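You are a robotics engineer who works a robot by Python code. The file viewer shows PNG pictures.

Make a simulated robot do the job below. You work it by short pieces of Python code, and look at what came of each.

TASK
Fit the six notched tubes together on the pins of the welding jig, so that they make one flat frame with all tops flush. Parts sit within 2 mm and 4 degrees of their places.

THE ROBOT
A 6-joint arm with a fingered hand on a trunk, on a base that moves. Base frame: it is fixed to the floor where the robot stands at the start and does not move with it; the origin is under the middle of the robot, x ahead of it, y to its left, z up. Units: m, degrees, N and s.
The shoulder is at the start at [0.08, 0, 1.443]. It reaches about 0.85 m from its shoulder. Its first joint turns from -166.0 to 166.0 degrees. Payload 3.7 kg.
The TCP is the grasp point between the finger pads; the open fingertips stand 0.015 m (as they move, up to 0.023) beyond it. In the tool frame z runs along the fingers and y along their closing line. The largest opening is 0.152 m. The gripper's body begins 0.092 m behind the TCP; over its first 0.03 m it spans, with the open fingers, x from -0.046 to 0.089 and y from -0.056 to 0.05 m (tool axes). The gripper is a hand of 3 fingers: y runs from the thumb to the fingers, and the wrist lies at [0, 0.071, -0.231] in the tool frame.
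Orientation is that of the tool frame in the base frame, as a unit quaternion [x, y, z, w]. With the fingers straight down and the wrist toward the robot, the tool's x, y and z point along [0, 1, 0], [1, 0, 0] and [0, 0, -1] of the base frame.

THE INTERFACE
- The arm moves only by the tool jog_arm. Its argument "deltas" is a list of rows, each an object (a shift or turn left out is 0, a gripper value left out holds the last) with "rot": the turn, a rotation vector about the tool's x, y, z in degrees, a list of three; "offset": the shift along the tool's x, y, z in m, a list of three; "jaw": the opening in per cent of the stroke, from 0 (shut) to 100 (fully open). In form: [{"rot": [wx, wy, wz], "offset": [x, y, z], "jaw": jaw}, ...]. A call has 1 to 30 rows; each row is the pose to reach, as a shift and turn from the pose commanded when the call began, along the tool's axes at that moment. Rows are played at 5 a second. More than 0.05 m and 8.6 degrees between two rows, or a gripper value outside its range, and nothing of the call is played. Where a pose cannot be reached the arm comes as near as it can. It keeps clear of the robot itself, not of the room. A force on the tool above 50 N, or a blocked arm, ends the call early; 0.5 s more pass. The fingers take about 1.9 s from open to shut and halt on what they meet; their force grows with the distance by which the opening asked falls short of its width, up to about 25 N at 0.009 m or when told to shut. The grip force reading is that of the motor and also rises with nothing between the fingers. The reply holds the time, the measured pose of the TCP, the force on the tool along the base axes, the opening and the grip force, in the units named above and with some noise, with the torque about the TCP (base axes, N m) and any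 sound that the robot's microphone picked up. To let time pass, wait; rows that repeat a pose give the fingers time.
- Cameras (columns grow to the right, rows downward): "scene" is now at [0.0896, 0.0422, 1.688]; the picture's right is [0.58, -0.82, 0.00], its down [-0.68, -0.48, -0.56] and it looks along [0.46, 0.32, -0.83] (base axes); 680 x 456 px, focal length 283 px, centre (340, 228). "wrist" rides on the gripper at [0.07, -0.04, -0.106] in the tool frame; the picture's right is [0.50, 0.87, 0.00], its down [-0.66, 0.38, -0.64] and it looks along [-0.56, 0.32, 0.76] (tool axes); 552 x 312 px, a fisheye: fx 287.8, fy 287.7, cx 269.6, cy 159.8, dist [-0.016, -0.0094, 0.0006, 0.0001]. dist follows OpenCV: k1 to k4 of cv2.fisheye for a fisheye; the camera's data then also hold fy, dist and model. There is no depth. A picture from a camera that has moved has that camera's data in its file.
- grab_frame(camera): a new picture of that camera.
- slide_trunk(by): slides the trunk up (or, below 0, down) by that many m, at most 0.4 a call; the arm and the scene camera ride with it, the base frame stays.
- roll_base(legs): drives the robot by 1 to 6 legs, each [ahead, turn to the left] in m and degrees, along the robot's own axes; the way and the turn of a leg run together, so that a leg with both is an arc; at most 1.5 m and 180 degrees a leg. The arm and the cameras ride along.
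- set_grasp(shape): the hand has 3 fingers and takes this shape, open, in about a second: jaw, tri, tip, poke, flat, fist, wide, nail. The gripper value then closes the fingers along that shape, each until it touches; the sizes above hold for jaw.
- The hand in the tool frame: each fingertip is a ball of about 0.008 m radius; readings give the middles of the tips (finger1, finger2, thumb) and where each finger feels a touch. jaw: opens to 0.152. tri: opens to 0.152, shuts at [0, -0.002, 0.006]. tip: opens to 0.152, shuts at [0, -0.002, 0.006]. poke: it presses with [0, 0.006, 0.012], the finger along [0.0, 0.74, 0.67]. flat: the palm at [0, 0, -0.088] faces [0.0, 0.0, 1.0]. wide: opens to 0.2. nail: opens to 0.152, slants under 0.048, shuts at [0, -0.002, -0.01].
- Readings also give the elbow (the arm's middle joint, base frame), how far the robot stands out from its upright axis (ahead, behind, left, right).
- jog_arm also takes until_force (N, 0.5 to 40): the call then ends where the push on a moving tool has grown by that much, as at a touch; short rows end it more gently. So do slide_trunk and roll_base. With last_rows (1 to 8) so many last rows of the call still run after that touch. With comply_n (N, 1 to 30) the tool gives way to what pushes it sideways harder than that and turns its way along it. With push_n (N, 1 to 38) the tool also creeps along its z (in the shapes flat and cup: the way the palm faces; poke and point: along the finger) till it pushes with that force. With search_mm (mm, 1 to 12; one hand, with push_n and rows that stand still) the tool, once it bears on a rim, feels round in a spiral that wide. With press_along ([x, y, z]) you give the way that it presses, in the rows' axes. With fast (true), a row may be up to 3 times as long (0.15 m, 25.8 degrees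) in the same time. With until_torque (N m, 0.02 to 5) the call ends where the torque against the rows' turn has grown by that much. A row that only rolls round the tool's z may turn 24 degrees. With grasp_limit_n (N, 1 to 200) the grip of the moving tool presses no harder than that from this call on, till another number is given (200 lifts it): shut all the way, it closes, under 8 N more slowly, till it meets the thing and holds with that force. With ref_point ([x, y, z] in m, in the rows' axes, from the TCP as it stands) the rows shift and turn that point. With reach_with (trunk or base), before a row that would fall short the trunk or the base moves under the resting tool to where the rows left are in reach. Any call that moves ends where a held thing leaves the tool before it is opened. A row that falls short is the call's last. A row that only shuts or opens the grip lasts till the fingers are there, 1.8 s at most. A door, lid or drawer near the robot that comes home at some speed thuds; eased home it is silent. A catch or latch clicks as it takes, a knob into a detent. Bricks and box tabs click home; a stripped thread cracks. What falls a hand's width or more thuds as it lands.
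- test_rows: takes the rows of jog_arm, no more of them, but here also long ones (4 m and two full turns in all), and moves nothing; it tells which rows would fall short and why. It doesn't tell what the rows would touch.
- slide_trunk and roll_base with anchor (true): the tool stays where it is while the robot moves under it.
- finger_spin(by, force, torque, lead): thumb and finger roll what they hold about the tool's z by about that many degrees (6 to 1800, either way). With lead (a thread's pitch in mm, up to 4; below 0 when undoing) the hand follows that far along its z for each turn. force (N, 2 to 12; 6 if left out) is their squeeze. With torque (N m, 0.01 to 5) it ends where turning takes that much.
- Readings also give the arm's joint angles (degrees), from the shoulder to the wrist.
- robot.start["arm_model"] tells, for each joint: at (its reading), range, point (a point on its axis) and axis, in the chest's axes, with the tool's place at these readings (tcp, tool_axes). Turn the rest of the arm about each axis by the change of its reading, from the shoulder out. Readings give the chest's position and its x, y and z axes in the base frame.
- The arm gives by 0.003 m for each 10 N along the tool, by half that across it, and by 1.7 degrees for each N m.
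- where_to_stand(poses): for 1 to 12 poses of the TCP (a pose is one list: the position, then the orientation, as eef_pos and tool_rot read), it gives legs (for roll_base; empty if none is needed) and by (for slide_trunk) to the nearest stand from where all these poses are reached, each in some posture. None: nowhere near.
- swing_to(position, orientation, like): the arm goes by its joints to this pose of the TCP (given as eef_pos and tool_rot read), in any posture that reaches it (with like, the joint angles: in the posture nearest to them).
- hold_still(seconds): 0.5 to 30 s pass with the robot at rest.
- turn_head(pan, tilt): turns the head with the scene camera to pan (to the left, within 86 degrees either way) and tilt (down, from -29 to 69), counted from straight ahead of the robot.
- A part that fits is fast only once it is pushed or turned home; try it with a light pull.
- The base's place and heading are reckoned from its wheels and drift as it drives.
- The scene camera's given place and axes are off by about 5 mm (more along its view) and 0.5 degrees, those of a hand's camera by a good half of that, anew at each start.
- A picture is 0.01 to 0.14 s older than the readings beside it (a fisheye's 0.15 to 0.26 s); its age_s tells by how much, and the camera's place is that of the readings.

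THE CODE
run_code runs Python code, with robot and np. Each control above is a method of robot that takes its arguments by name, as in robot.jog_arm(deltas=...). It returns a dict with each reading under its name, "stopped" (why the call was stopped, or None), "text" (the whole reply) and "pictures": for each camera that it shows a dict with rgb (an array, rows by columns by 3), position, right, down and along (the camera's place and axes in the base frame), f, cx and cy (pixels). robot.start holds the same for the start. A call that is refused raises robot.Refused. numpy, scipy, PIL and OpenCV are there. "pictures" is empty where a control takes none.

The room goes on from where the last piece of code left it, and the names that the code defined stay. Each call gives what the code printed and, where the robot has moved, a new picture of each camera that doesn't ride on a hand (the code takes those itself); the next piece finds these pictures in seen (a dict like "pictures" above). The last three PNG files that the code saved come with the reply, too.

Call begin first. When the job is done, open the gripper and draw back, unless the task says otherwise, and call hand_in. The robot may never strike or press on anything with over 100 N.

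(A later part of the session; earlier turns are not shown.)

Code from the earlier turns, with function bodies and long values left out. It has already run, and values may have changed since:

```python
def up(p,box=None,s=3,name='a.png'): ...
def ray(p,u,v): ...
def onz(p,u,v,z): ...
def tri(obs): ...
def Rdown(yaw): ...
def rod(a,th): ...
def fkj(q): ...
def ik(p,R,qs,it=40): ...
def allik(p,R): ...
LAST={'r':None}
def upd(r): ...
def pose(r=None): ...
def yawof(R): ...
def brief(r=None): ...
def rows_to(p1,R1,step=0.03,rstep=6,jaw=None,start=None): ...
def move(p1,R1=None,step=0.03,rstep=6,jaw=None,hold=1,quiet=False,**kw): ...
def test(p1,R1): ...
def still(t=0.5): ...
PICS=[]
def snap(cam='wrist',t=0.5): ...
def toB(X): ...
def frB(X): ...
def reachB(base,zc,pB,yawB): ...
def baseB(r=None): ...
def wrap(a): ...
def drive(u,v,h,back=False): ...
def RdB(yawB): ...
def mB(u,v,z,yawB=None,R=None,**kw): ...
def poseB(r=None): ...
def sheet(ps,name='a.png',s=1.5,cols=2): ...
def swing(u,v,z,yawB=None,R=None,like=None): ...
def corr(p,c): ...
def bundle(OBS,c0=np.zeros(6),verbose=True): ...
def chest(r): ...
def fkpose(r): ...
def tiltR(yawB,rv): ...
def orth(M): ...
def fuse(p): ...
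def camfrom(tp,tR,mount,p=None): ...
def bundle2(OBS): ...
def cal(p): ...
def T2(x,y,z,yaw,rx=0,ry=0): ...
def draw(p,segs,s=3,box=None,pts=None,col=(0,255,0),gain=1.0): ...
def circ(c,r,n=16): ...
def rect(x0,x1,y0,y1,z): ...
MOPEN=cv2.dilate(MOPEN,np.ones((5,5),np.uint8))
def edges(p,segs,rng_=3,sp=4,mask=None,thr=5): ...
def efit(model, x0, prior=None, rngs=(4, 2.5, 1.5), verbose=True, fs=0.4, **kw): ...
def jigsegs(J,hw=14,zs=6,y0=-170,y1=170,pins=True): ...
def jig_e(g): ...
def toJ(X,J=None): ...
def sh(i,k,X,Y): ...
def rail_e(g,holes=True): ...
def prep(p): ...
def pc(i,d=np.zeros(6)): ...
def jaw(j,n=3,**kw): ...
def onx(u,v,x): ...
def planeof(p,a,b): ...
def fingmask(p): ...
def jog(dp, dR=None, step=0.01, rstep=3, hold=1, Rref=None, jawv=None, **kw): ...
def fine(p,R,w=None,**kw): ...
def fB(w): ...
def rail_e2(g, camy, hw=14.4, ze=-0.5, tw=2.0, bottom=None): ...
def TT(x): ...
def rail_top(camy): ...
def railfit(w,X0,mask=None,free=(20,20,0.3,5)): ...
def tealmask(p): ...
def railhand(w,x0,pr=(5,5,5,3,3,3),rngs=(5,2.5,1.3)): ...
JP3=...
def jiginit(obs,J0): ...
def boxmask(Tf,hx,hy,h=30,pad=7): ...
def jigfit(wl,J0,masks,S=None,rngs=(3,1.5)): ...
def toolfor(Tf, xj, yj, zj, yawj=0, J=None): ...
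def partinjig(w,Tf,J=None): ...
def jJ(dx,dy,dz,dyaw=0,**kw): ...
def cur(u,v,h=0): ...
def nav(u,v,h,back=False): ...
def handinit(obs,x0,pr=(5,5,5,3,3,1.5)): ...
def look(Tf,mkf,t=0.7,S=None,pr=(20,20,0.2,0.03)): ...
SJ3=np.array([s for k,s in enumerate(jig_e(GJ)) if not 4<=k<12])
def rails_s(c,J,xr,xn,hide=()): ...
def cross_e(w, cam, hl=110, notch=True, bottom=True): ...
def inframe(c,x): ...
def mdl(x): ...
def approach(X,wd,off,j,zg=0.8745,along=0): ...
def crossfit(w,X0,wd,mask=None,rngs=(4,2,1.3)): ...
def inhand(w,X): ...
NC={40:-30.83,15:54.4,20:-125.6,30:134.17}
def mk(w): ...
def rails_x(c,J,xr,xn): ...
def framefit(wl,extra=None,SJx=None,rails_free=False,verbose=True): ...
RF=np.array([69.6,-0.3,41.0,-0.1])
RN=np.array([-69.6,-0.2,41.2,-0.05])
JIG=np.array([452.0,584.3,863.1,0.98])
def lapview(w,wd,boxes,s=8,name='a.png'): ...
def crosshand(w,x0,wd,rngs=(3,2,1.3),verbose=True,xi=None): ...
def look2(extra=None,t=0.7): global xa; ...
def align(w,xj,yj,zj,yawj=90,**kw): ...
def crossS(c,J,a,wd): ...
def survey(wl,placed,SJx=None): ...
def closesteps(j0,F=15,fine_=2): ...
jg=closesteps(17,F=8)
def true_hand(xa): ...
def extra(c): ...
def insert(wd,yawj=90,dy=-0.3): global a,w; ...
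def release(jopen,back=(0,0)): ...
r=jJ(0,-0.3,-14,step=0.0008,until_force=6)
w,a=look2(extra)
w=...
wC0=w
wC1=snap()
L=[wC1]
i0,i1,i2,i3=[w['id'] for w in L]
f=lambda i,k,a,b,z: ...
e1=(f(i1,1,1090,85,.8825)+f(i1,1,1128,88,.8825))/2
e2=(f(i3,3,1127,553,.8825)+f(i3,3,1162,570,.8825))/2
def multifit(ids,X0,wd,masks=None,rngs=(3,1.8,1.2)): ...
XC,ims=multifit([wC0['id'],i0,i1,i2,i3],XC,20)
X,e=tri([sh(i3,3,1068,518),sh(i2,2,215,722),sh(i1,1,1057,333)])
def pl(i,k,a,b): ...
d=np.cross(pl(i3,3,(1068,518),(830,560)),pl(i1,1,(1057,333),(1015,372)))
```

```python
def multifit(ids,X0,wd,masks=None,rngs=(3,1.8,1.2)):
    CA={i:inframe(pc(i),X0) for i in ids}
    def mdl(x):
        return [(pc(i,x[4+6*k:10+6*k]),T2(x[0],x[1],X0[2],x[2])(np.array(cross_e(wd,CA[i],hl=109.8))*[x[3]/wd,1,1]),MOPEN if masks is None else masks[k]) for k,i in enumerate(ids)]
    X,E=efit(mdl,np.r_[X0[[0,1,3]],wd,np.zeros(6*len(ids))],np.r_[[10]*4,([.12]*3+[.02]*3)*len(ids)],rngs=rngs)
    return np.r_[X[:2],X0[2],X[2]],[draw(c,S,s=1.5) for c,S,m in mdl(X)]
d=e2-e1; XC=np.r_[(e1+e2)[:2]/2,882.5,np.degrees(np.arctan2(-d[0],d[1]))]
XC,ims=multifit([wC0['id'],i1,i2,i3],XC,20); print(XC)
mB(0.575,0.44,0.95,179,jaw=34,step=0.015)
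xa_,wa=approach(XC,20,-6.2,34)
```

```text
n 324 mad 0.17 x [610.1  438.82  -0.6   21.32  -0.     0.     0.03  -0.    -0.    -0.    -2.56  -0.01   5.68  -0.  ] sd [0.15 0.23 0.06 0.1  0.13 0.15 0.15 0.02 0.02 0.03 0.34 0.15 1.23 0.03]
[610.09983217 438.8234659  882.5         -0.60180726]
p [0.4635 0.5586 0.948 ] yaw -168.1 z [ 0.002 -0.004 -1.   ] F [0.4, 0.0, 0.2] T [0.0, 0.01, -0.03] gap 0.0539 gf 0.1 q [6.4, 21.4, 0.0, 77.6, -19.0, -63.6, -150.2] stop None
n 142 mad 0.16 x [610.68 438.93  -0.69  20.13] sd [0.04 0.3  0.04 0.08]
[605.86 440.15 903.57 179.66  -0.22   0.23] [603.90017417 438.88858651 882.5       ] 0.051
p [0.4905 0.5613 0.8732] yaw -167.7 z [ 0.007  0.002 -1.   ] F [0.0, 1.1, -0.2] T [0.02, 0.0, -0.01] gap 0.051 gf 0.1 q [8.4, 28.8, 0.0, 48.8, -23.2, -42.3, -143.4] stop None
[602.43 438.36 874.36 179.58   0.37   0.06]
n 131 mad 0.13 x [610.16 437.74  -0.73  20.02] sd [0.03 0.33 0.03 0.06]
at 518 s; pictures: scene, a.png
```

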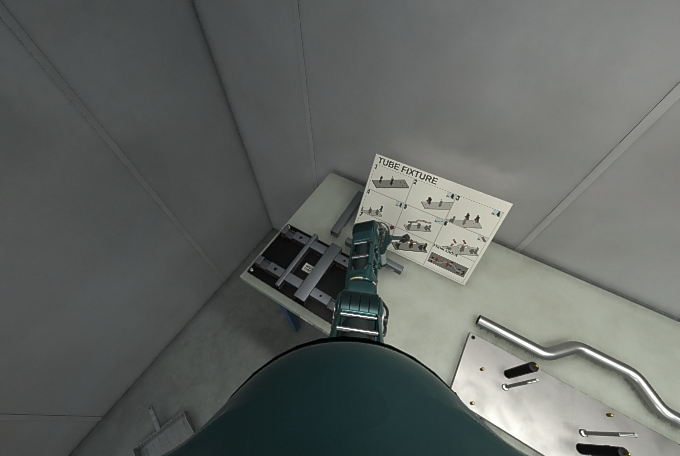

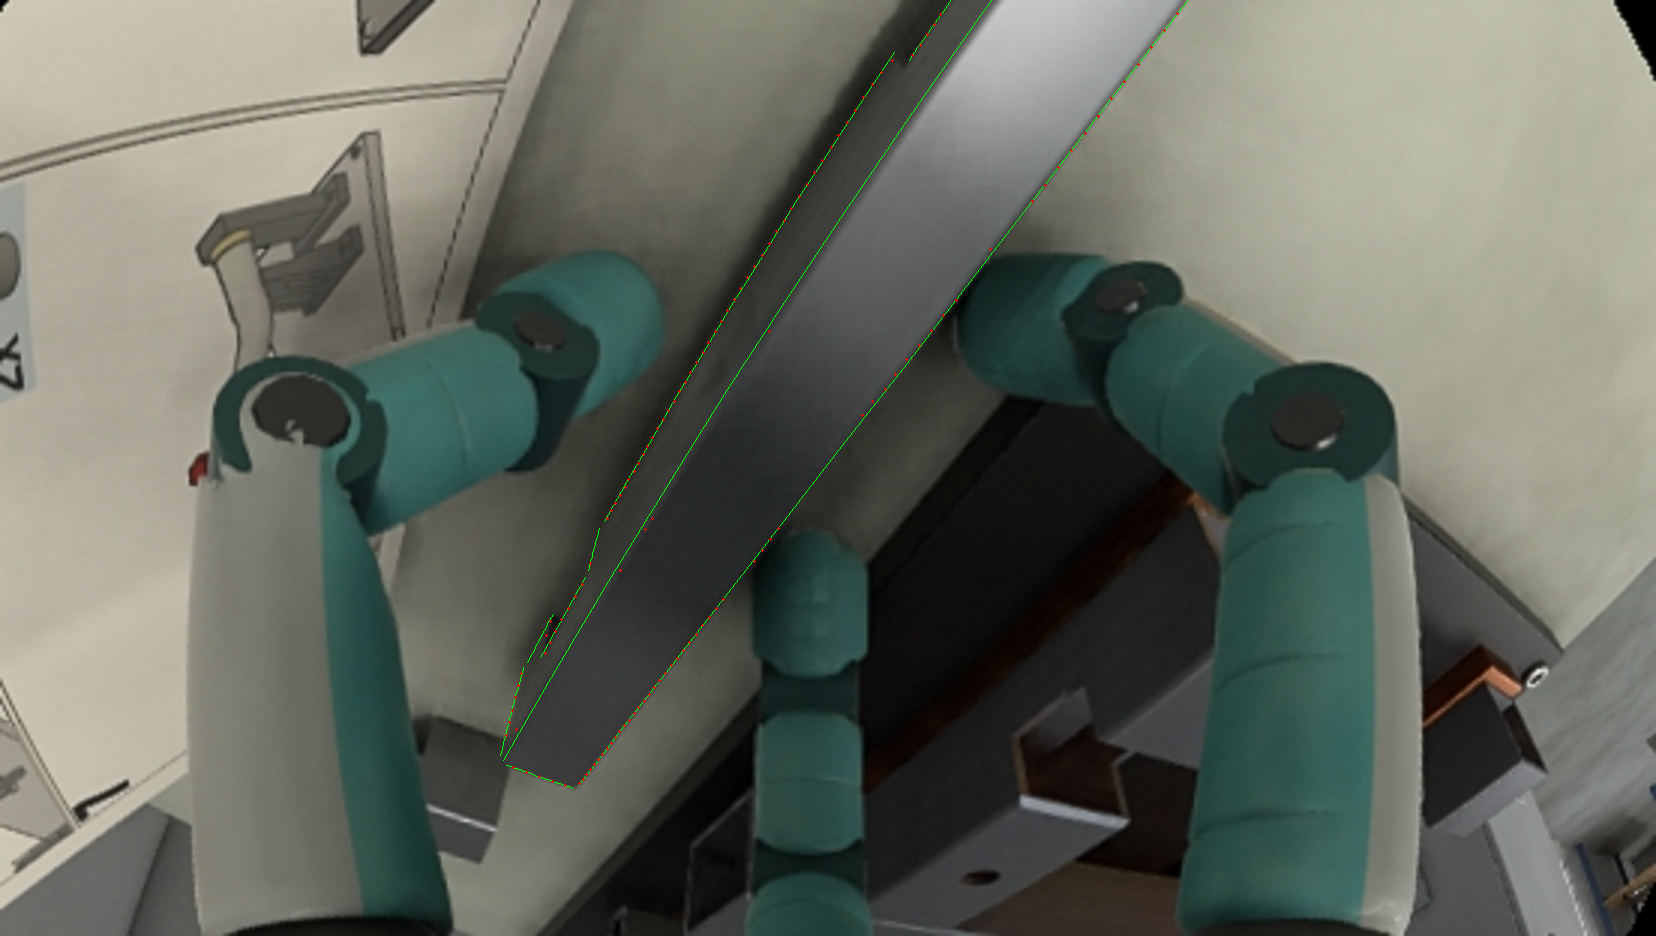

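```python
jog(frB([0.0013,0,0]),step=0.001); wa=snap(); xa_,im=crossfit(wa,XC,20)
print('multi',inhand(wa,XC).round(2),'apparent',inhand(wa,xa_).round(2))
WD=20; xapp=inhand(wa,xa_)
x0_,im0=crosshand(wa,xapp,20)
jg=closesteps(22,F=10)
wb=snap(); x1_,im1=crosshand(wb,xapp,20,xi=np.r_[xapp[0],-8.5,xapp[2:]],rngs=(4,2.5,1.3))
r=jog([0,0,0.03],step=0.004); w=snap(t=1); print(w['r']['mean force'],w['r']['wrist_torque'],w['r']['fingertips'],w['r']['grasp_force'])
xa,im=crosshand(w,xapp,20,xi=x1_); sheet([i.crop((400,0,1300,900)) for i in (im0,im)],s=1)
```

```text
n 123 mad 0.14 x [611.41 437.73  -0.7   20.07] sd [0.03 0.36 0.03 0.07]
multi [-1.13 -5.02 -7.9  -0.21 -0.07  0.43] apparent [-0.04 -6.34 -7.89 -0.31 -0.07  0.43]
n 168 mad 0.11 x [-5.96 -0.3  -0.06 19.35 -0.51] sd [0.03 0.04 0.05 0.08 0.13]
22 0.0333 0.1 [[0.0222, 0.0133, 0.007], [-0.0228, 0.0132, 0.007], [-0.0002, -0.0244, 0.0059]]
20 0.0296 0.0 [[0.0204, 0.0124, 0.0059], [-0.0204, 0.0121, 0.0066], [0.0, -0.0239, 0.0061]]
18 0.0267 1.2 [[0.0166, 0.0099, 0.007], [-0.017, 0.0096, 0.0063], [0.0007, -0.0228, 0.0069]]
16 0.027 7.5 [[0.0157, 0.0086, 0.0056], [-0.0162, 0.0091, 0.0048], [0.0003, -0.0228, 0.006]]
14 0.0256 13.1 [[0.0115, 0.0071, 0.0028], [-0.0122, 0.0061, 0.0037], [0.0001, -0.0242, 0.0079]]
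[[0.0118, 0.0007, 0.0068], [-0.0119, 0.0004, 0.0068], [0.0001, -0.019, 0.0063]]
n 153 mad 0.11 x [-9.6  -0.18  0.09 19.53  2.38] sd [0.03 0.03 0.06 0.07 0.12]
[0.27, -0.05, -2.66] [0.01, 0.04, 0.0] [[0.011, 0.0068, 0.0025], [-0.011, 0.0056, 0.0028], [-0.0005, -0.0251, 0.0074]] 12.8
n 147 mad 0.10 x [-10.05  -0.14  -0.15  19.42   2.56] sd [0.03 0.04 0.07 0.07 0.13]
at 530 s; pictures: scene, a.png
```

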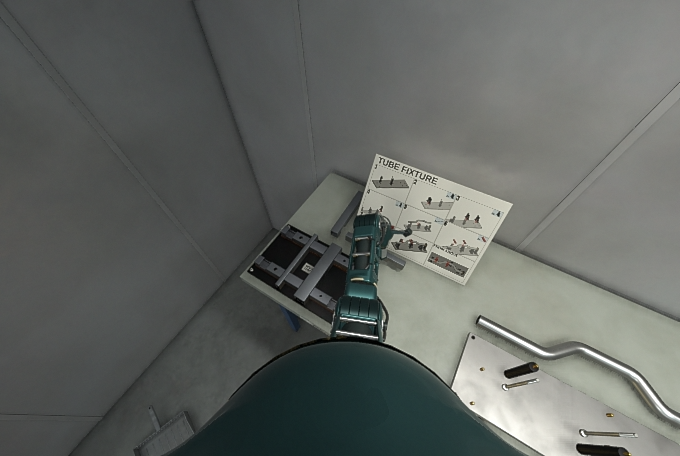

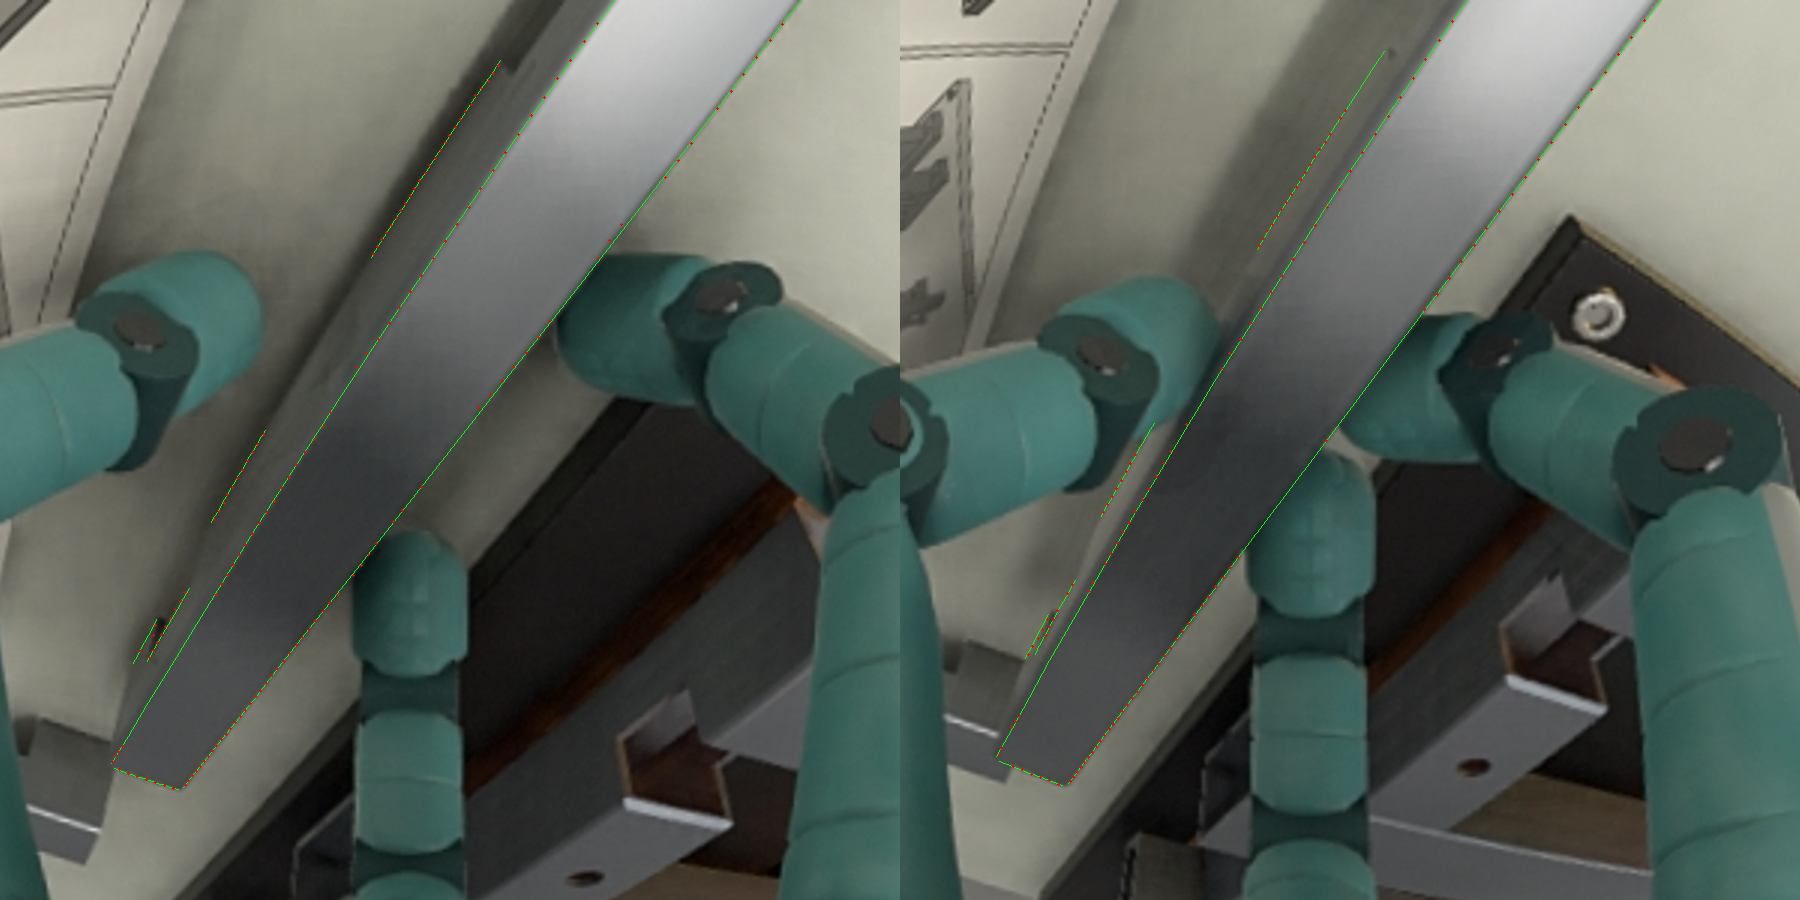

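```python
DX=-1.1; DP=0.0
T3=[((0.454,0.459),91),((0.450,0.718),91),((0.635,0.603),91),((0.635,0.68),91),((0.722,0.68),91)]
for base in [(0.06,0.6,0),(0.06,0.7,0),(0.06,0.78,0),(0.06,0.78,30),(0.06,0.78,60),(0.08,0.85,0),(0.08,0.7,60)]:
  for zc in [1.477,1.42]:
    print(base,zc,[[int(reachB(base,zc,(*t,z),y)[0]) for z in (0.875,0.96)] for t,y in T3])
r=jog(frB([-0.02,0,0.05]),step=0.008)
mB(0.50,0.42,1.0,165,step=0.012,rstep=2)
upd(robot.turn_head(pan=70,tilt=55)); s=snap('scene'); up(s,s=2.4); print(baseB())
```

```text
(0.06, 0.6, 0) 1.477 [[33, 19], [7, -39], [-16, 20], [-29, 19], [-93, -54]]
(0.06, 0.6, 0) 1.42 [[23, 9], [-13, -90], [21, 11], [4, 8], [-66, -34]]
(0.06, 0.7, 0) 1.477 [[44, 29], [15, 1], [-12, 27], [-13, 22], [-81, -41]]
(0.06, 0.7, 0) 1.42 [[34, 19], [5, -41], [24, 17], [23, 12], [-53, -20]]
(0.06, 0.78, 0) 1.477 [[45, 37], [23, 9], [-22, 27], [-12, 27], [-81, -40]]
(0.06, 0.78, 0) 1.42 [[42, 27], [14, 0], [16, 24], [24, 17], [-53, -19]]
(0.06, 0.78, 30) 1.477 [[33, 41], [28, 14], [-38, 13], [-25, 25], [-93, -52]]
(0.06, 0.78, 30) 1.42 [[44, 32], [19, 5], [-3, 31], [13, 22], [-64, -30]]
(0.06, 0.78, 60) 1.477 [[6, 41], [32, 18], [-69, -25], [-52, -5], [-121, -80]]
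(0.06, 0.78, 60) 1.42 [[34, 37], [23, 9], [-38, -1], [-21, 21], [-92, -59]]
(0.08, 0.85, 0) 1.477 [[33, 35], [32, 18], [-23, 27], [-2, 31], [-73, -31]]
(0.08, 0.85, 0) 1.42 [[38, 30], [22, 8], [16, 30], [30, 21], [-43, -5]]
(0.08, 0.7, 60) 1.477 [[42, 36], [23, 9], [-35, 16], [-28, 22], [-96, -56]]
(0.08, 0.7, 60) 1.42 [[41, 27], [13, 0], [-1, 27], [8, 20], [-68, -35]]
p [0.3939 0.5209 1.0004] yaw 177.4 z [ 0.004  0.001 -1.   ] F [1.1, 0.1, -2.5] T [0.0, 0.03, -0.01] gap 0.0263 gf 13.0 q [1.7, 11.6, 0.0, 104.0, -27.6, -85.7, -139.5] stop None
[ 0.05777851  0.21278716 32.1       ]
at 537 s; pictures: scene, a.png
```

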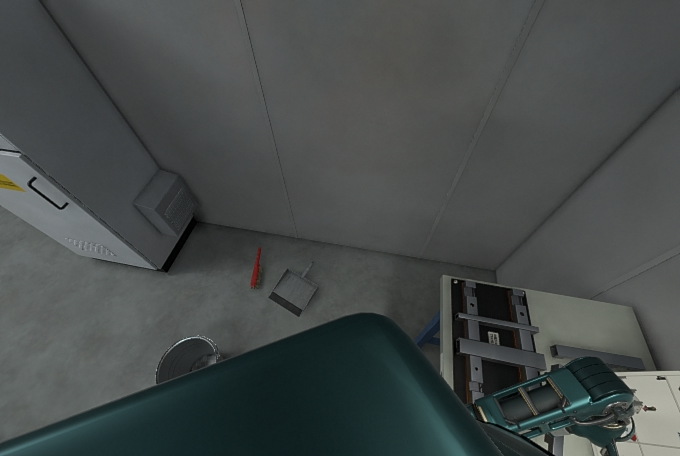

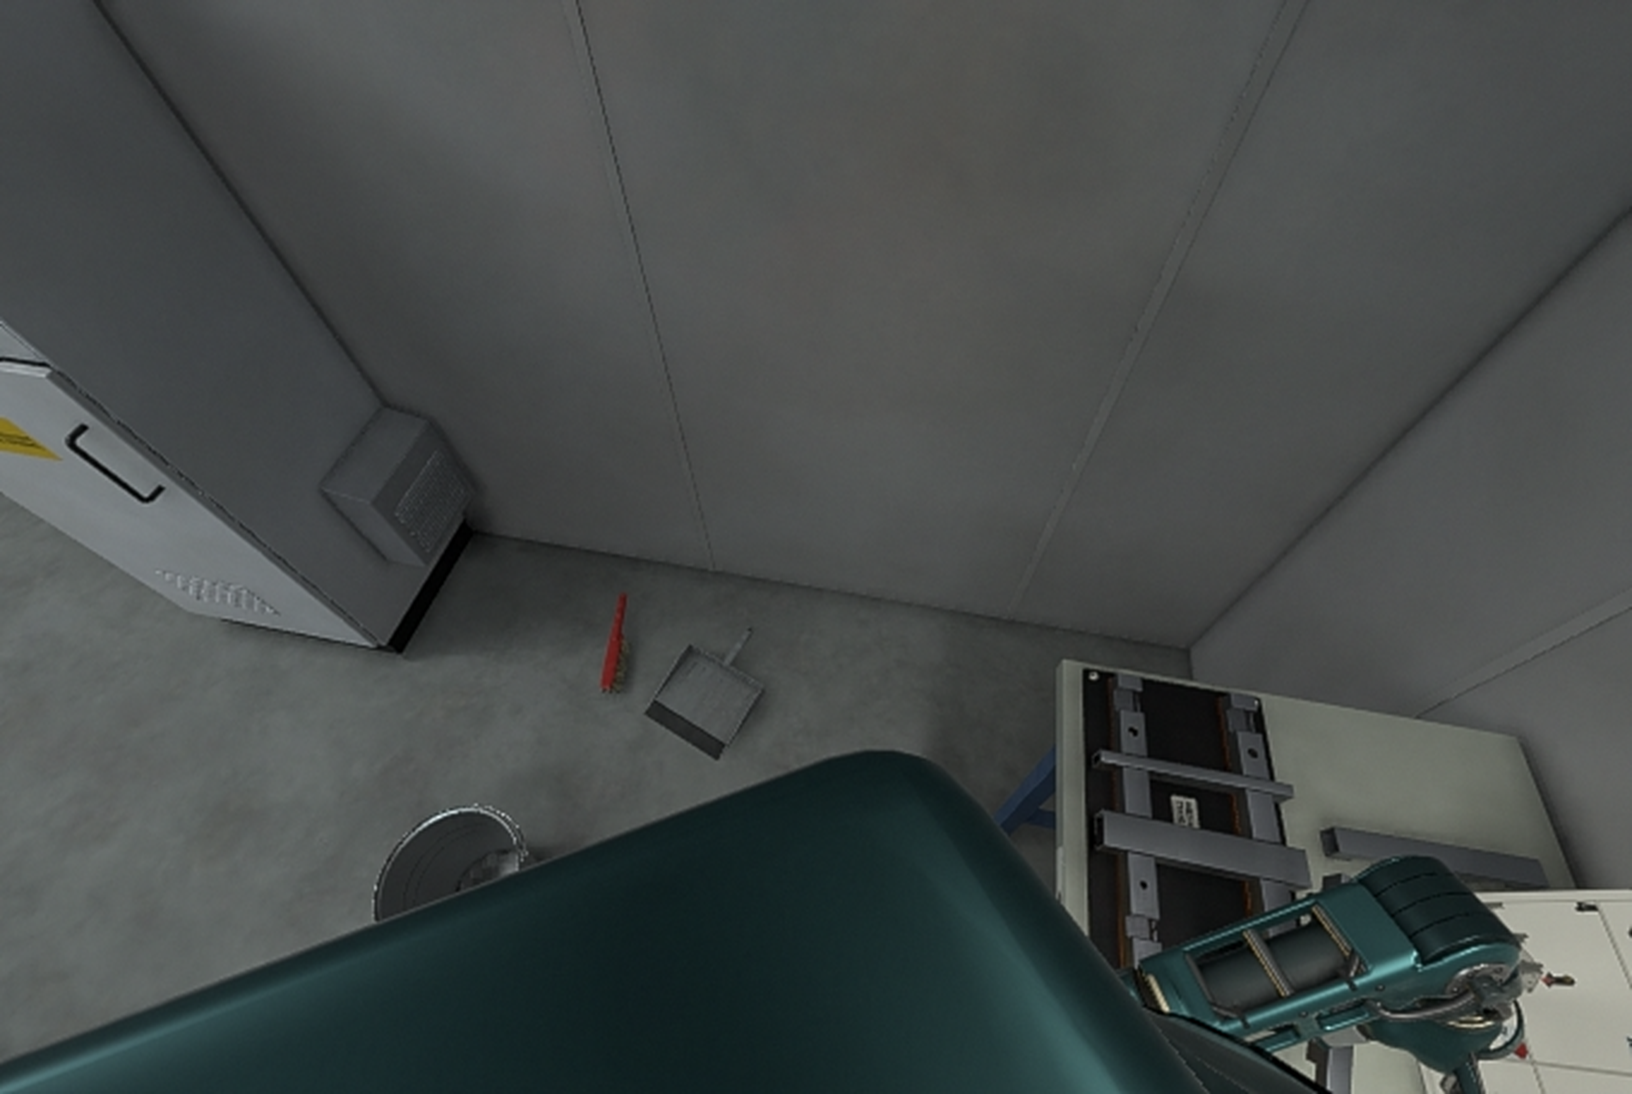

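```python
print('dustpan',[toB(onz(s,u/2.4,v/2.4,0.0)).round(3) for u,v in [(718,758),(765,692),(750,628),(645,713)]])
print('wall',[toB(onz(s,u/2.4,v/2.4,0.0)).round(3) for u,v in [(1010,618),(712,570)]])
print('leg (first look, moved to now)',np.round(cur(0.421,0.734),3), 'table corner',toB(onz(s,1062/2.4,660/2.4,0.852)).round(3))
print(toB(onz(PICS[2],200+465/4.5,120+740/4.5,0)).round(3),toB(onz(PICS[2],200+478/4.5,120+752/4.5,0)).round(3),toB(onz(PICS[2],200+494/4.5,120+738/4.5,0)).round(3))
for base in [(0.06,0.76,0),(0.06,0.76,-10)]:
  for zc in [1.477,1.38,1.32]:
    print(base,zc,[[int(reachB(base,zc,(*t,z),y)[0]) for z in (0.875,0.96)] for t,y in T3[:3]+[((0.625,0.645),106),((0.705,0.668),106),((0.70,0.675),116)]])
```

```text
dustpan [array([-0.294,  0.792,  0.   ]), array([-0.222,  0.99 ,  0.   ]), array([-0.313,  1.169,  0.   ]), array([-0.517,  0.866,  0.   ])]
wall [array([0.412, 1.36 , 0.   ]), array([-0.478,  1.336,  0.   ])]
leg (first look, moved to now) [0.408 0.745 1.03 ] table corner [0.316 0.786 0.852]
[0.412 0.752 0.   ] [0.414 0.725 0.   ] [0.444 0.726 0.   ]
(0.06, 0.76, 0) 1.477 [[49, 35], [21, 7], [-19, 29], [14, 34], [-56, -9], [-44, 8]]
(0.06, 0.76, 0) 1.38 [[33, 18], [5, -39], [30, 17], [32, 19], [-2, 29], [15, 31]]
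(0.06, 0.76, 0) 1.32 [[22, 9], [-18, -87], [20, 9], [22, 10], [23, 20], [33, 23]]
(0.06, 0.76, -10) 1.477 [[49, 34], [20, 6], [-18, 30], [14, 33], [-56, -10], [-44, 7]]
(0.06, 0.76, -10) 1.38 [[32, 17], [4, -47], [29, 15], [31, 18], [-3, 29], [14, 31]]
(0.06, 0.76, -10) 1.32 [[21, 7], [-26, -94], [19, 8], [21, 9], [23, 20], [33, 22]]
at 537 s; pictures: none, as the robot has not moved
```

```python
mB(0.47,0.42,1.115,172,step=0.012,rstep=2)
r=drive(0.062,0.76,0,back=True)
brief(); print(poseB(),LAST['r']['stands out'])
upd(robot.turn_head(pan=0,tilt=55))
w=snap(); xa,im=crosshand(w,xapp,20,xi=xa)
t=test(frB([0.44,0.56,1.02]),RdB(110)); print(t)
if t.startswith('every row'):
    mB(0.44,0.56,1.02,110,step=0.012,rstep=2)
    w=snap(); xa,im=crosshand(w,xapp,20,xi=xa)
    c=cal(w); draw(c,np.r_[T2(*JIG)(SJ3),rails_x(c,JIG,RF,RN)],s=3).save('a.png')
```

```text
p [0.3666 0.5156 1.1172] yaw -175.2 z [-0.001 -0.001 -1.   ] F [0.4, 0.6, -3.4] T [-0.02, 0.05, 0.01] gap 0.0262 gf 13.4 q [0.5, 17.7, 0.0, 124.6, -25.6, -107.8, -155.8] stop None
[[0.0, -122.542], [-0.547, 0.0], [0.0, 90.442]] -> [ 0.046  0.755 -0.3  ] None
p [0.3339 0.7968 1.1153] yaw 152.2 z [-0.007  0.    -1.   ] F [0.2, 0.1, -2.2] T [-0.01, 0.04, -0.02] gap 0.0257 gf 13.0 q [0.5, 17.7, 0.0, 124.4, -25.4, -107.8, -155.8] stop None
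[  0.50213221   0.70302396   1.1153     139.3628847 ] [0.518, 0.268, 0.304, 0.304]
n 137 mad 0.14 x [-10.74  -0.26  -0.38  19.93   3.23] sd [0.04 0.04 0.06 0.07 0.14]
every row is in reach
fingertips at the last pose, as now bent (base frame): [[0.292, 0.643, 1.016], [0.311, 0.655, 1.016], [0.318, 0.623, 1.012]]
p [0.3059 0.6445 1.0177] yaw 122.9 z [ 0.003 -0.003 -1.   ] F [0.7, -0.3, -2.5] T [0.01, 0.02, 0.01] gap 0.0257 gf 12.5 q [22.7, 7.0, 0.0, 114.3, -28.0, -91.1, -141.5] stop None
n 148 mad 0.08 x [-10.73  -0.29  -0.41  19.91   3.33] sd [0.03 0.03 0.06 0.07 0.12]
at 557 s; pictures: scene, a.png
```

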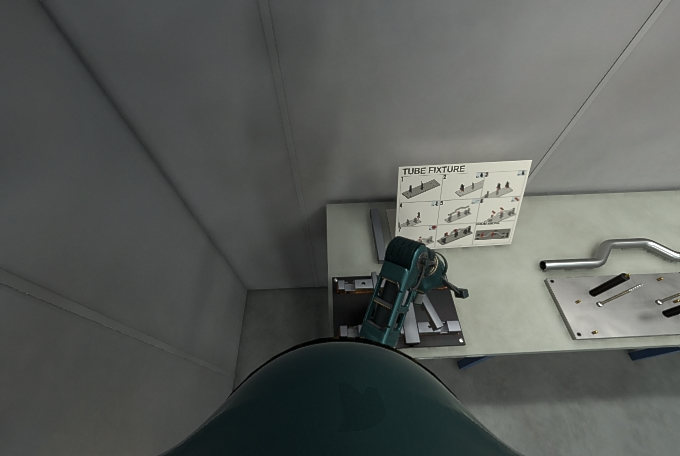

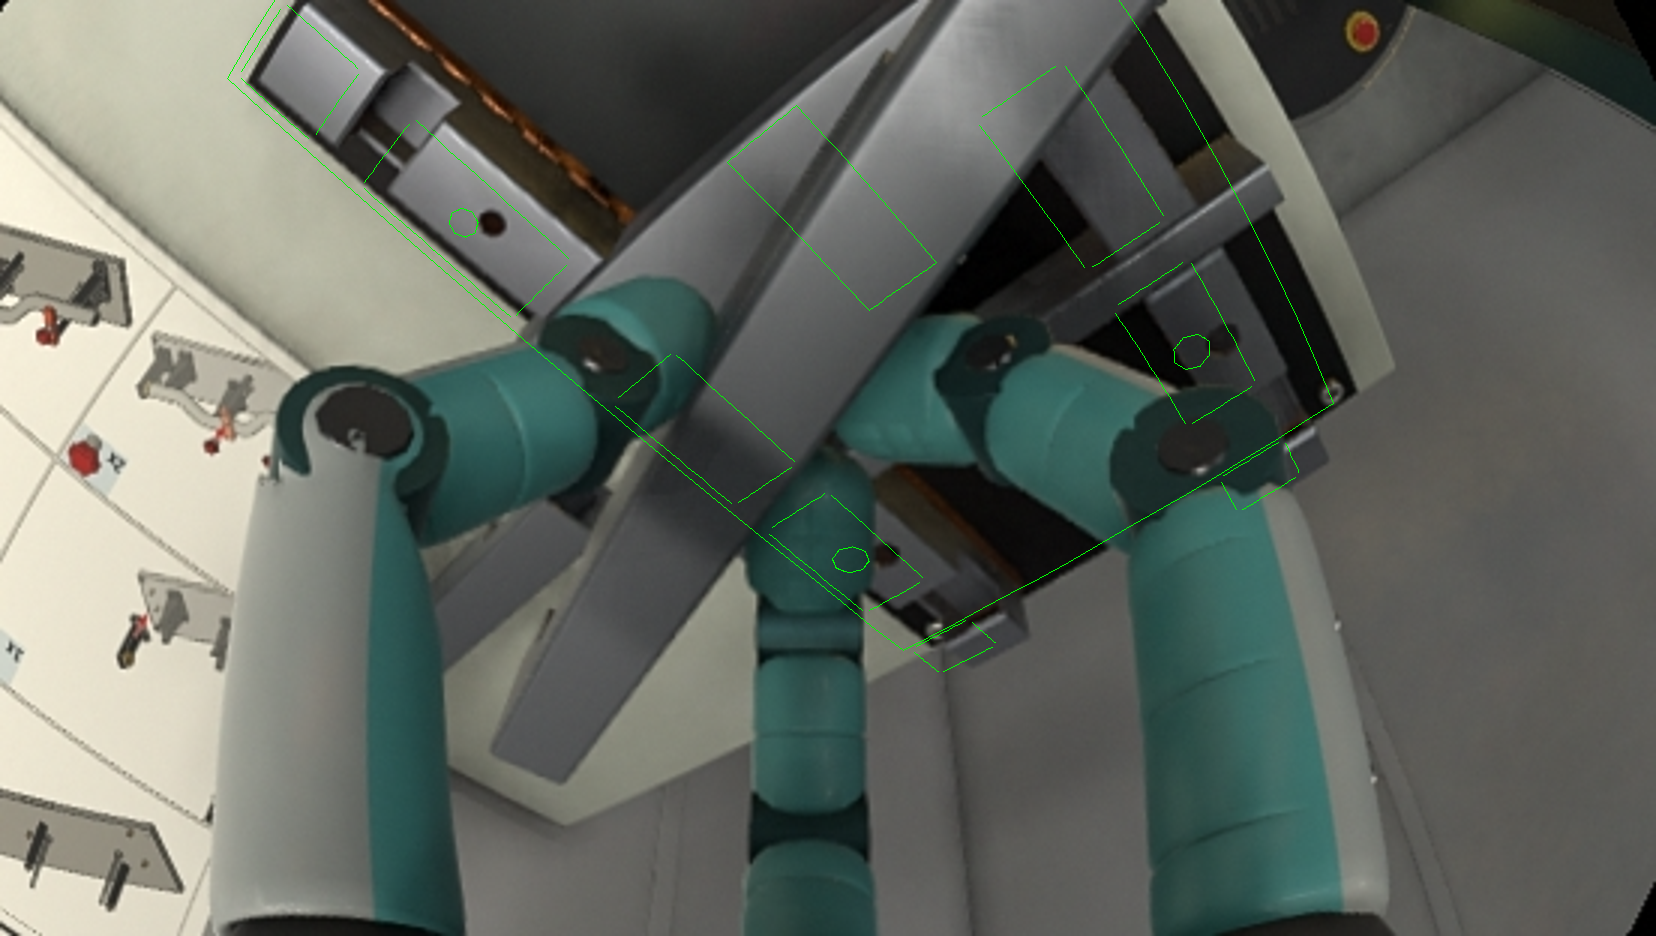

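```python
JP3.update(Hfr=(69.6,-83.3,41),Hfl=(69.6,91.7,41),Hnl=(-69.6,91.7,41),Hnr=(-69.6,-83.3,41))
JIG1=JIG.copy()
JIG=jiginit([(w,'Hfr',491/3,223/3),(w,'Hnl',1224/3,341/3),(w,'Hfl',886/3,552/3),(w,'Snl',1331/3,392/3),(w,'Sfl',934/3,628/3)],JIG)
w1=w; Jw,ims=framefit([w1],extra); JIG=np.r_[Jw[:2],863.1,Jw[3]]
p_,R_=toolfor(TT(true_hand(xa)),0,NC[20]-0.3,100,yawj=-90)
print(test(p_,R_)[:30]); move(p_,R_,step=0.01,rstep=2); w2,a=look2(extra); print(w2['Jw'])
p_,R_=toolfor(TT(true_hand(xa)),0,NC[20]-0.3,77,yawj=-90,J=w2['Jw']); fine(p_,R_,w2,step=0.004); w,a=look2(extra); print(w['Jw'])
x,_=framefit([w1,w2,w],extra,rails_free=True)
```

```text
[443.35 589.18   2.13] 1.0639077268183996
n 187 mad 0.20 x [443.91 588.7  862.85   2.32] sd [0.08 0.15 0.16 0.04]
every row is in reach
fingerti
p [0.3301 0.5591 0.9533] yaw 105.6 z [ 0.016 -0.044 -0.999] F [0.8, -0.2, -1.9] T [0.04, 0.02, 0.01] gap 0.0258 gf 12.9 q [31.4, 13.4, 0.0, 90.5, -34.8, -78.5, -125.2] stop None
  part [   0.2  -127.16   99.36  -89.81   -0.32    0.4 ] by arm [  -0.24 -127.2    99.03  -89.89] hand [-10.79  -0.27  -0.46   3.17] Fj [ 0.2  0.3 -2.5] Tj [0.03 0.01 0.  ]
[443.65341294 588.65046374 862.76255474   2.23330777]
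  part [  -0.14 -125.46   78.3   -90.29    0.06    0.03] by arm [  -0.54 -125.06   78.16  -90.35] hand [-10.78  -0.23  -0.47   3.22] Fj [-0.  -0.1 -2.8] Tj [0.01 0.04 0.02]
[443.60633337 589.08089987 862.96165529   2.26460043]
n 455 mad 0.19 x [443.73 588.97 862.94   2.24  69.68  -0.61  40.87   0.1  -70.46  -5.58  46.37   0.05] sd [0.07 0.08 0.12 0.03 0.19 0.16 0.24 0.07 0.09 0.7  0.53 0.06]
at 563 s; pictures: scene, a.png
```

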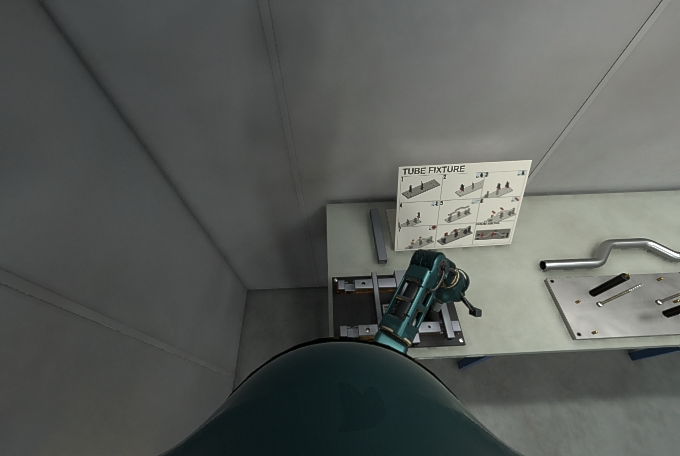

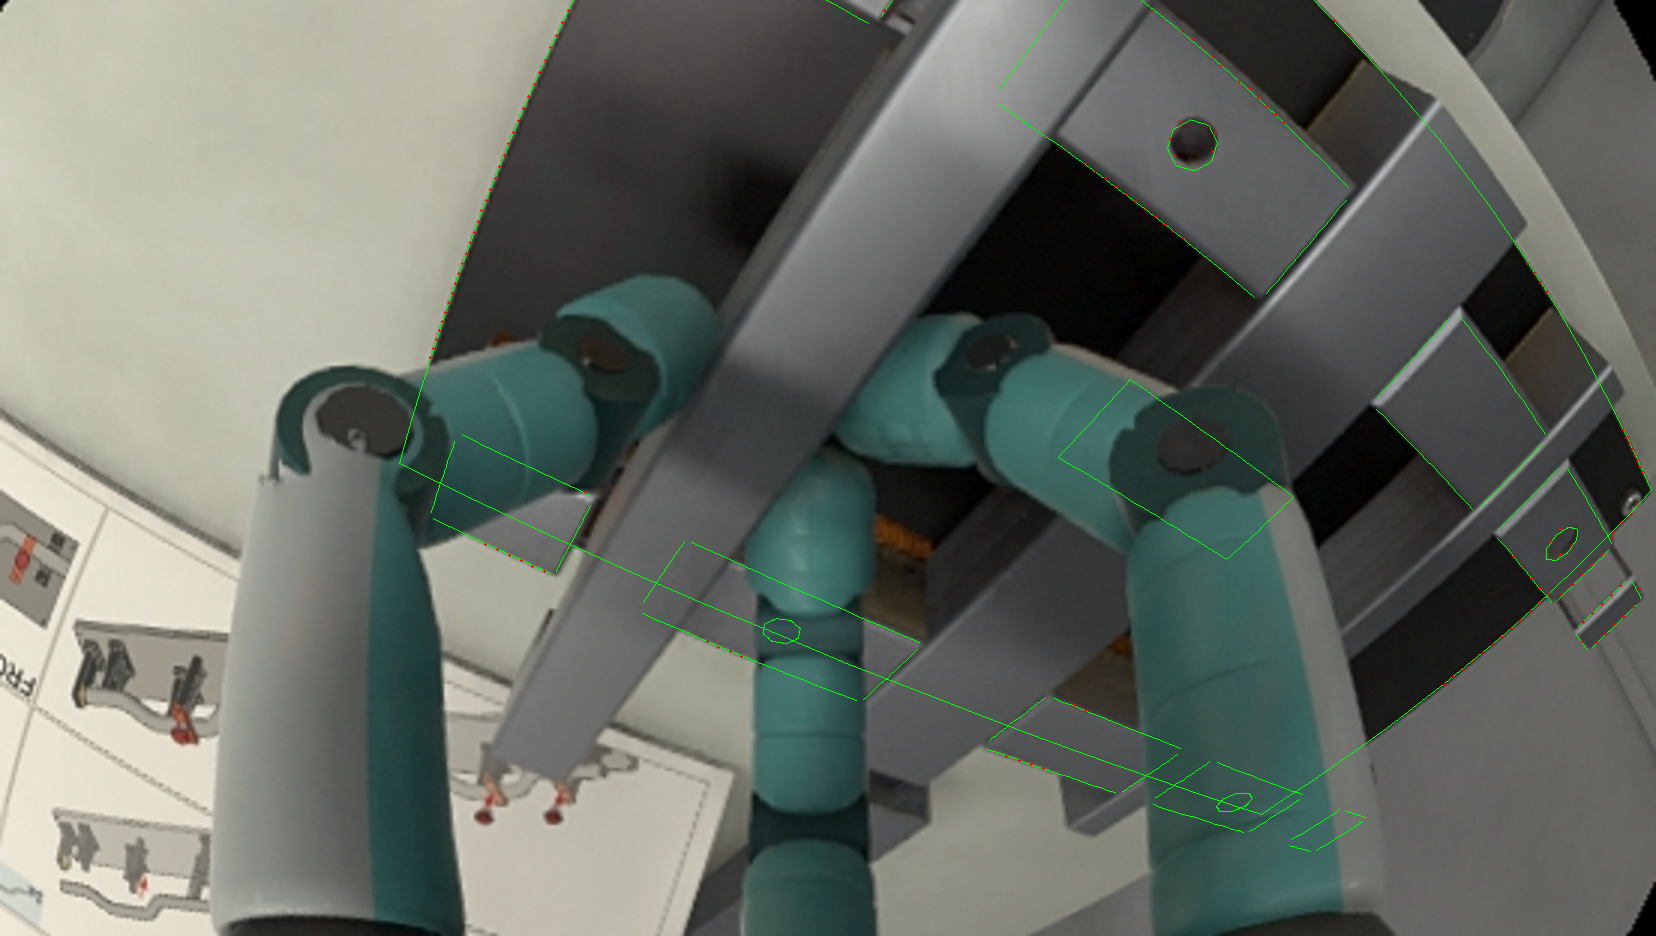

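```python
JIG=np.array([443.65,588.95,863.0,2.25])
insert(20,yawj=-90)
```

```text
part [  -0.43 -126.32   71.31  -89.81    0.01    0.14] by arm [  -0.69 -126.31   71.69  -89.82] hand [-10.78  -0.22  -0.46   3.24] Fj [ 0.3 -0.2 -2.6] Tj [0.06 0.02 0.  ]
  part [  -0.26 -126.34   59.4   -89.86   -0.03    0.17] by arm [  -1.03 -126.5    59.4   -89.85] hand [-10.82  -0.28  -0.55   3.27] Fj [-0.1 -0.1 -2.8] Tj [0.03 0.   0.  ]
None
  part [   0.49 -125.74   49.74  -90.29   -0.66   -0.01] by arm [  -0.58 -125.35   49.87  -90.31] hand [-10.9   -0.64  -1.18   3.1 ] Fj [-0.2  0.7 -2.4] Tj [ 0.01  0.03 -0.02]
at 572 s; pictures: scene, a.png
```

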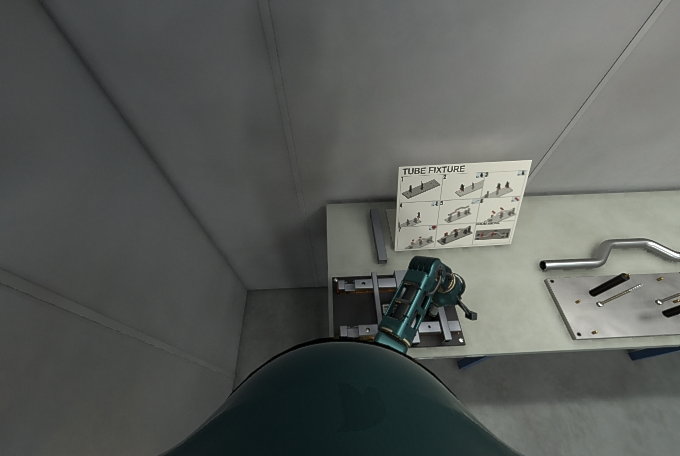

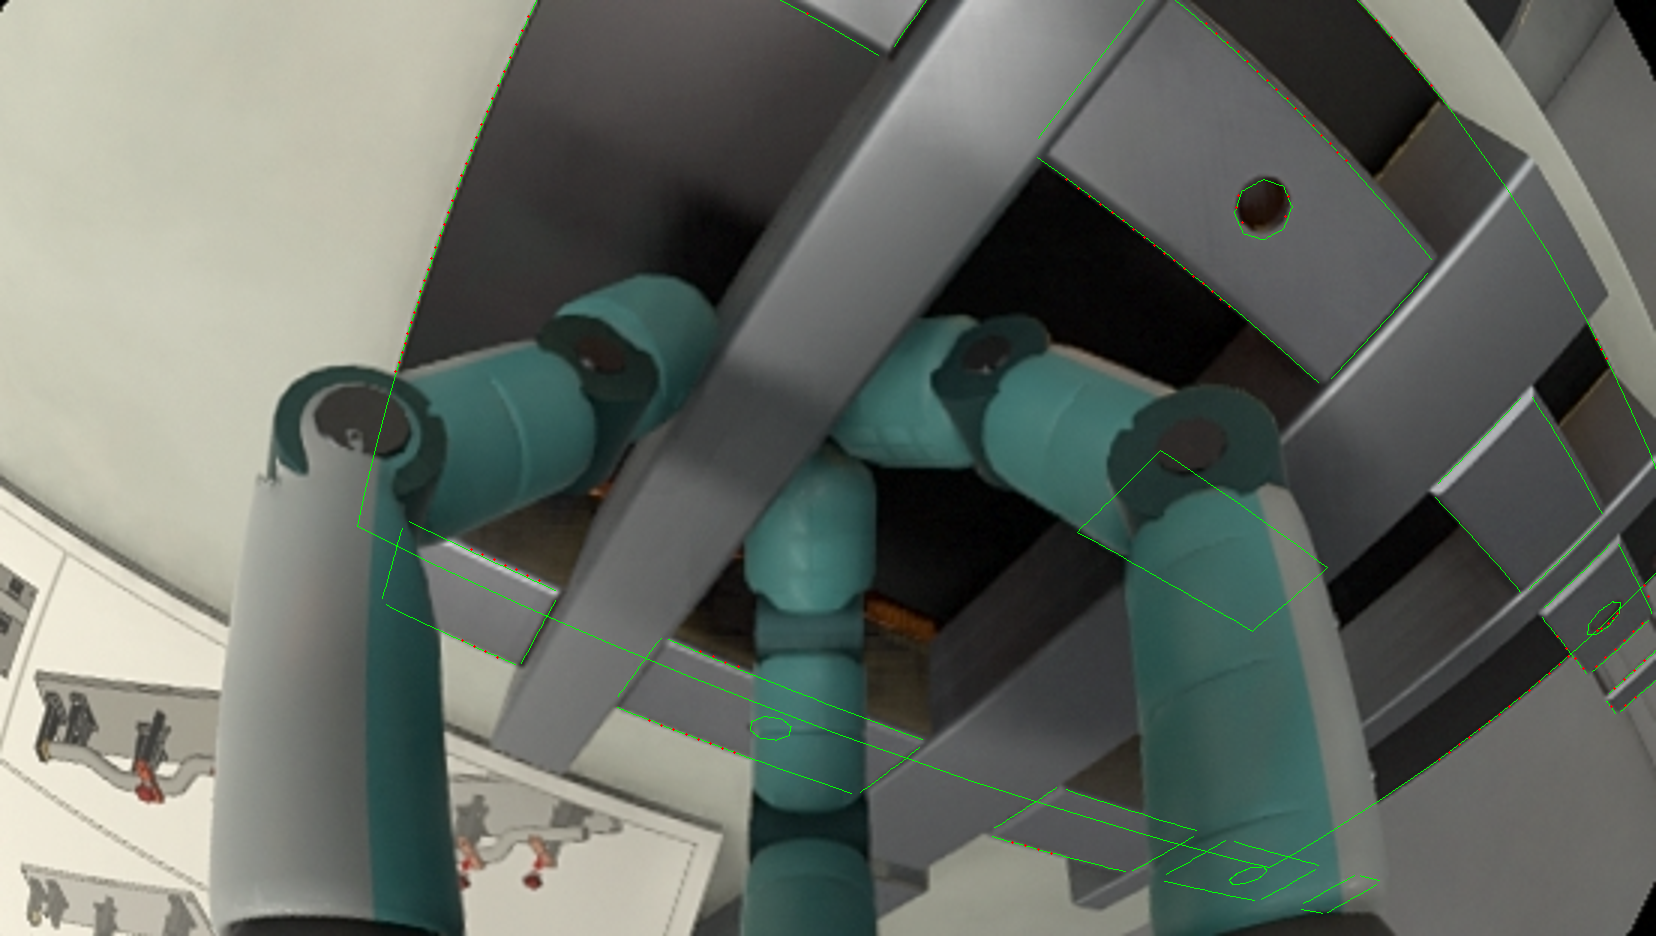

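```python
r=jJ(0,0.3,-13,step=0.0008,until_force=6); print(r['stopped']); w,a=look2(extra)
if a[2]<43:
    release(32,(0,-2)); PLACED=[40,15,20]
    L=[]
    for u,v,z,y in [(0.45,0.53,0.98,100),(0.58,0.66,0.97,100),(0.62,0.70,0.96,125),(0.66,0.71,0.97,150)]:
        t=test(frB([u,v,z]),RdB(y))
        if t.startswith('every row'):
            mB(u,v,z,y,step=0.02); L.append(snap())
        else: print(t)
    sheet(L)
```

```text
stopped in row 18: the force on the tool changed by as much as was asked; the commanded pose now lies on the row's line, as far along as the tool got
  part [  -0.12 -125.56   40.96  -90.44    0.77    0.15] by arm [  -0.5  -124.89   40.53  -90.37] hand [-10.92  -0.83   0.27   3.33] Fj [-0.3  0.5 -1.5] Tj [-0.02 -0.04 -0.02]
p [0.3301 0.561  0.8952] yaw 105.5 z [ 0.023 -0.049 -0.999] F [-0.3, 1.6, 0.0] T [0.0, -0.04, 0.01] gap 0.0493 gf 0.1 q [31.2, 12.9, 0.0, 78.1, -37.3, -67.8, -116.8] stop None
None
p [0.3307 0.5596 0.9497] yaw 105.5 z [ 0.025 -0.049 -0.998] F [0.3, -0.2, 0.6] T [0.0, -0.01, -0.05] gap 0.0493 gf 0.1 q [31.3, 12.9, 0.0, 89.8, -35.1, -77.1, -124.2] stop None
p [0.3208 0.6175 0.9774] yaw 112.8 z [ 0.008 -0.009 -1.   ] F [0.3, 0.0, 0.1] T [0.01, 0.0, -0.02] gap 0.1515 gf 0.1 q [25.2, 9.4, 0.0, 101.8, -31.9, -85.4, -130.4] stop None
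p [0.4206 0.7725 0.9709] yaw 112.7 z [-0.002 -0.002 -1.   ] F [-0.6, -0.7, -0.1] T [-0.02, 0.01, 0.0] gap 0.1515 gf 0.1 q [2.4, 26.4, 0.0, 74.6, -38.8, -90.5, -106.9] stop None
p [0.4483 0.8192 0.9598] yaw 138.0 z [-0.001  0.002 -1.   ] F [-0.1, 0.2, 0.5] T [0.0, -0.01, 0.02] gap 0.1515 gf 0.1 q [-1.2, 28.0, 0.0, 69.6, -33.2, -75.0, -122.1] stop None
p [0.4867 0.8392 0.9713] yaw 162.8 z [-0.006  0.001 -1.   ] F [-0.2, 0.0, 0.1] T [0.01, 0.01, -0.02] gap 0.1515 gf 0.1 q [0.3, 32.4, 0.0, 64.2, -20.8, -62.3, -146.7] stop None
at 592 s; pictures: scene, a.png
```

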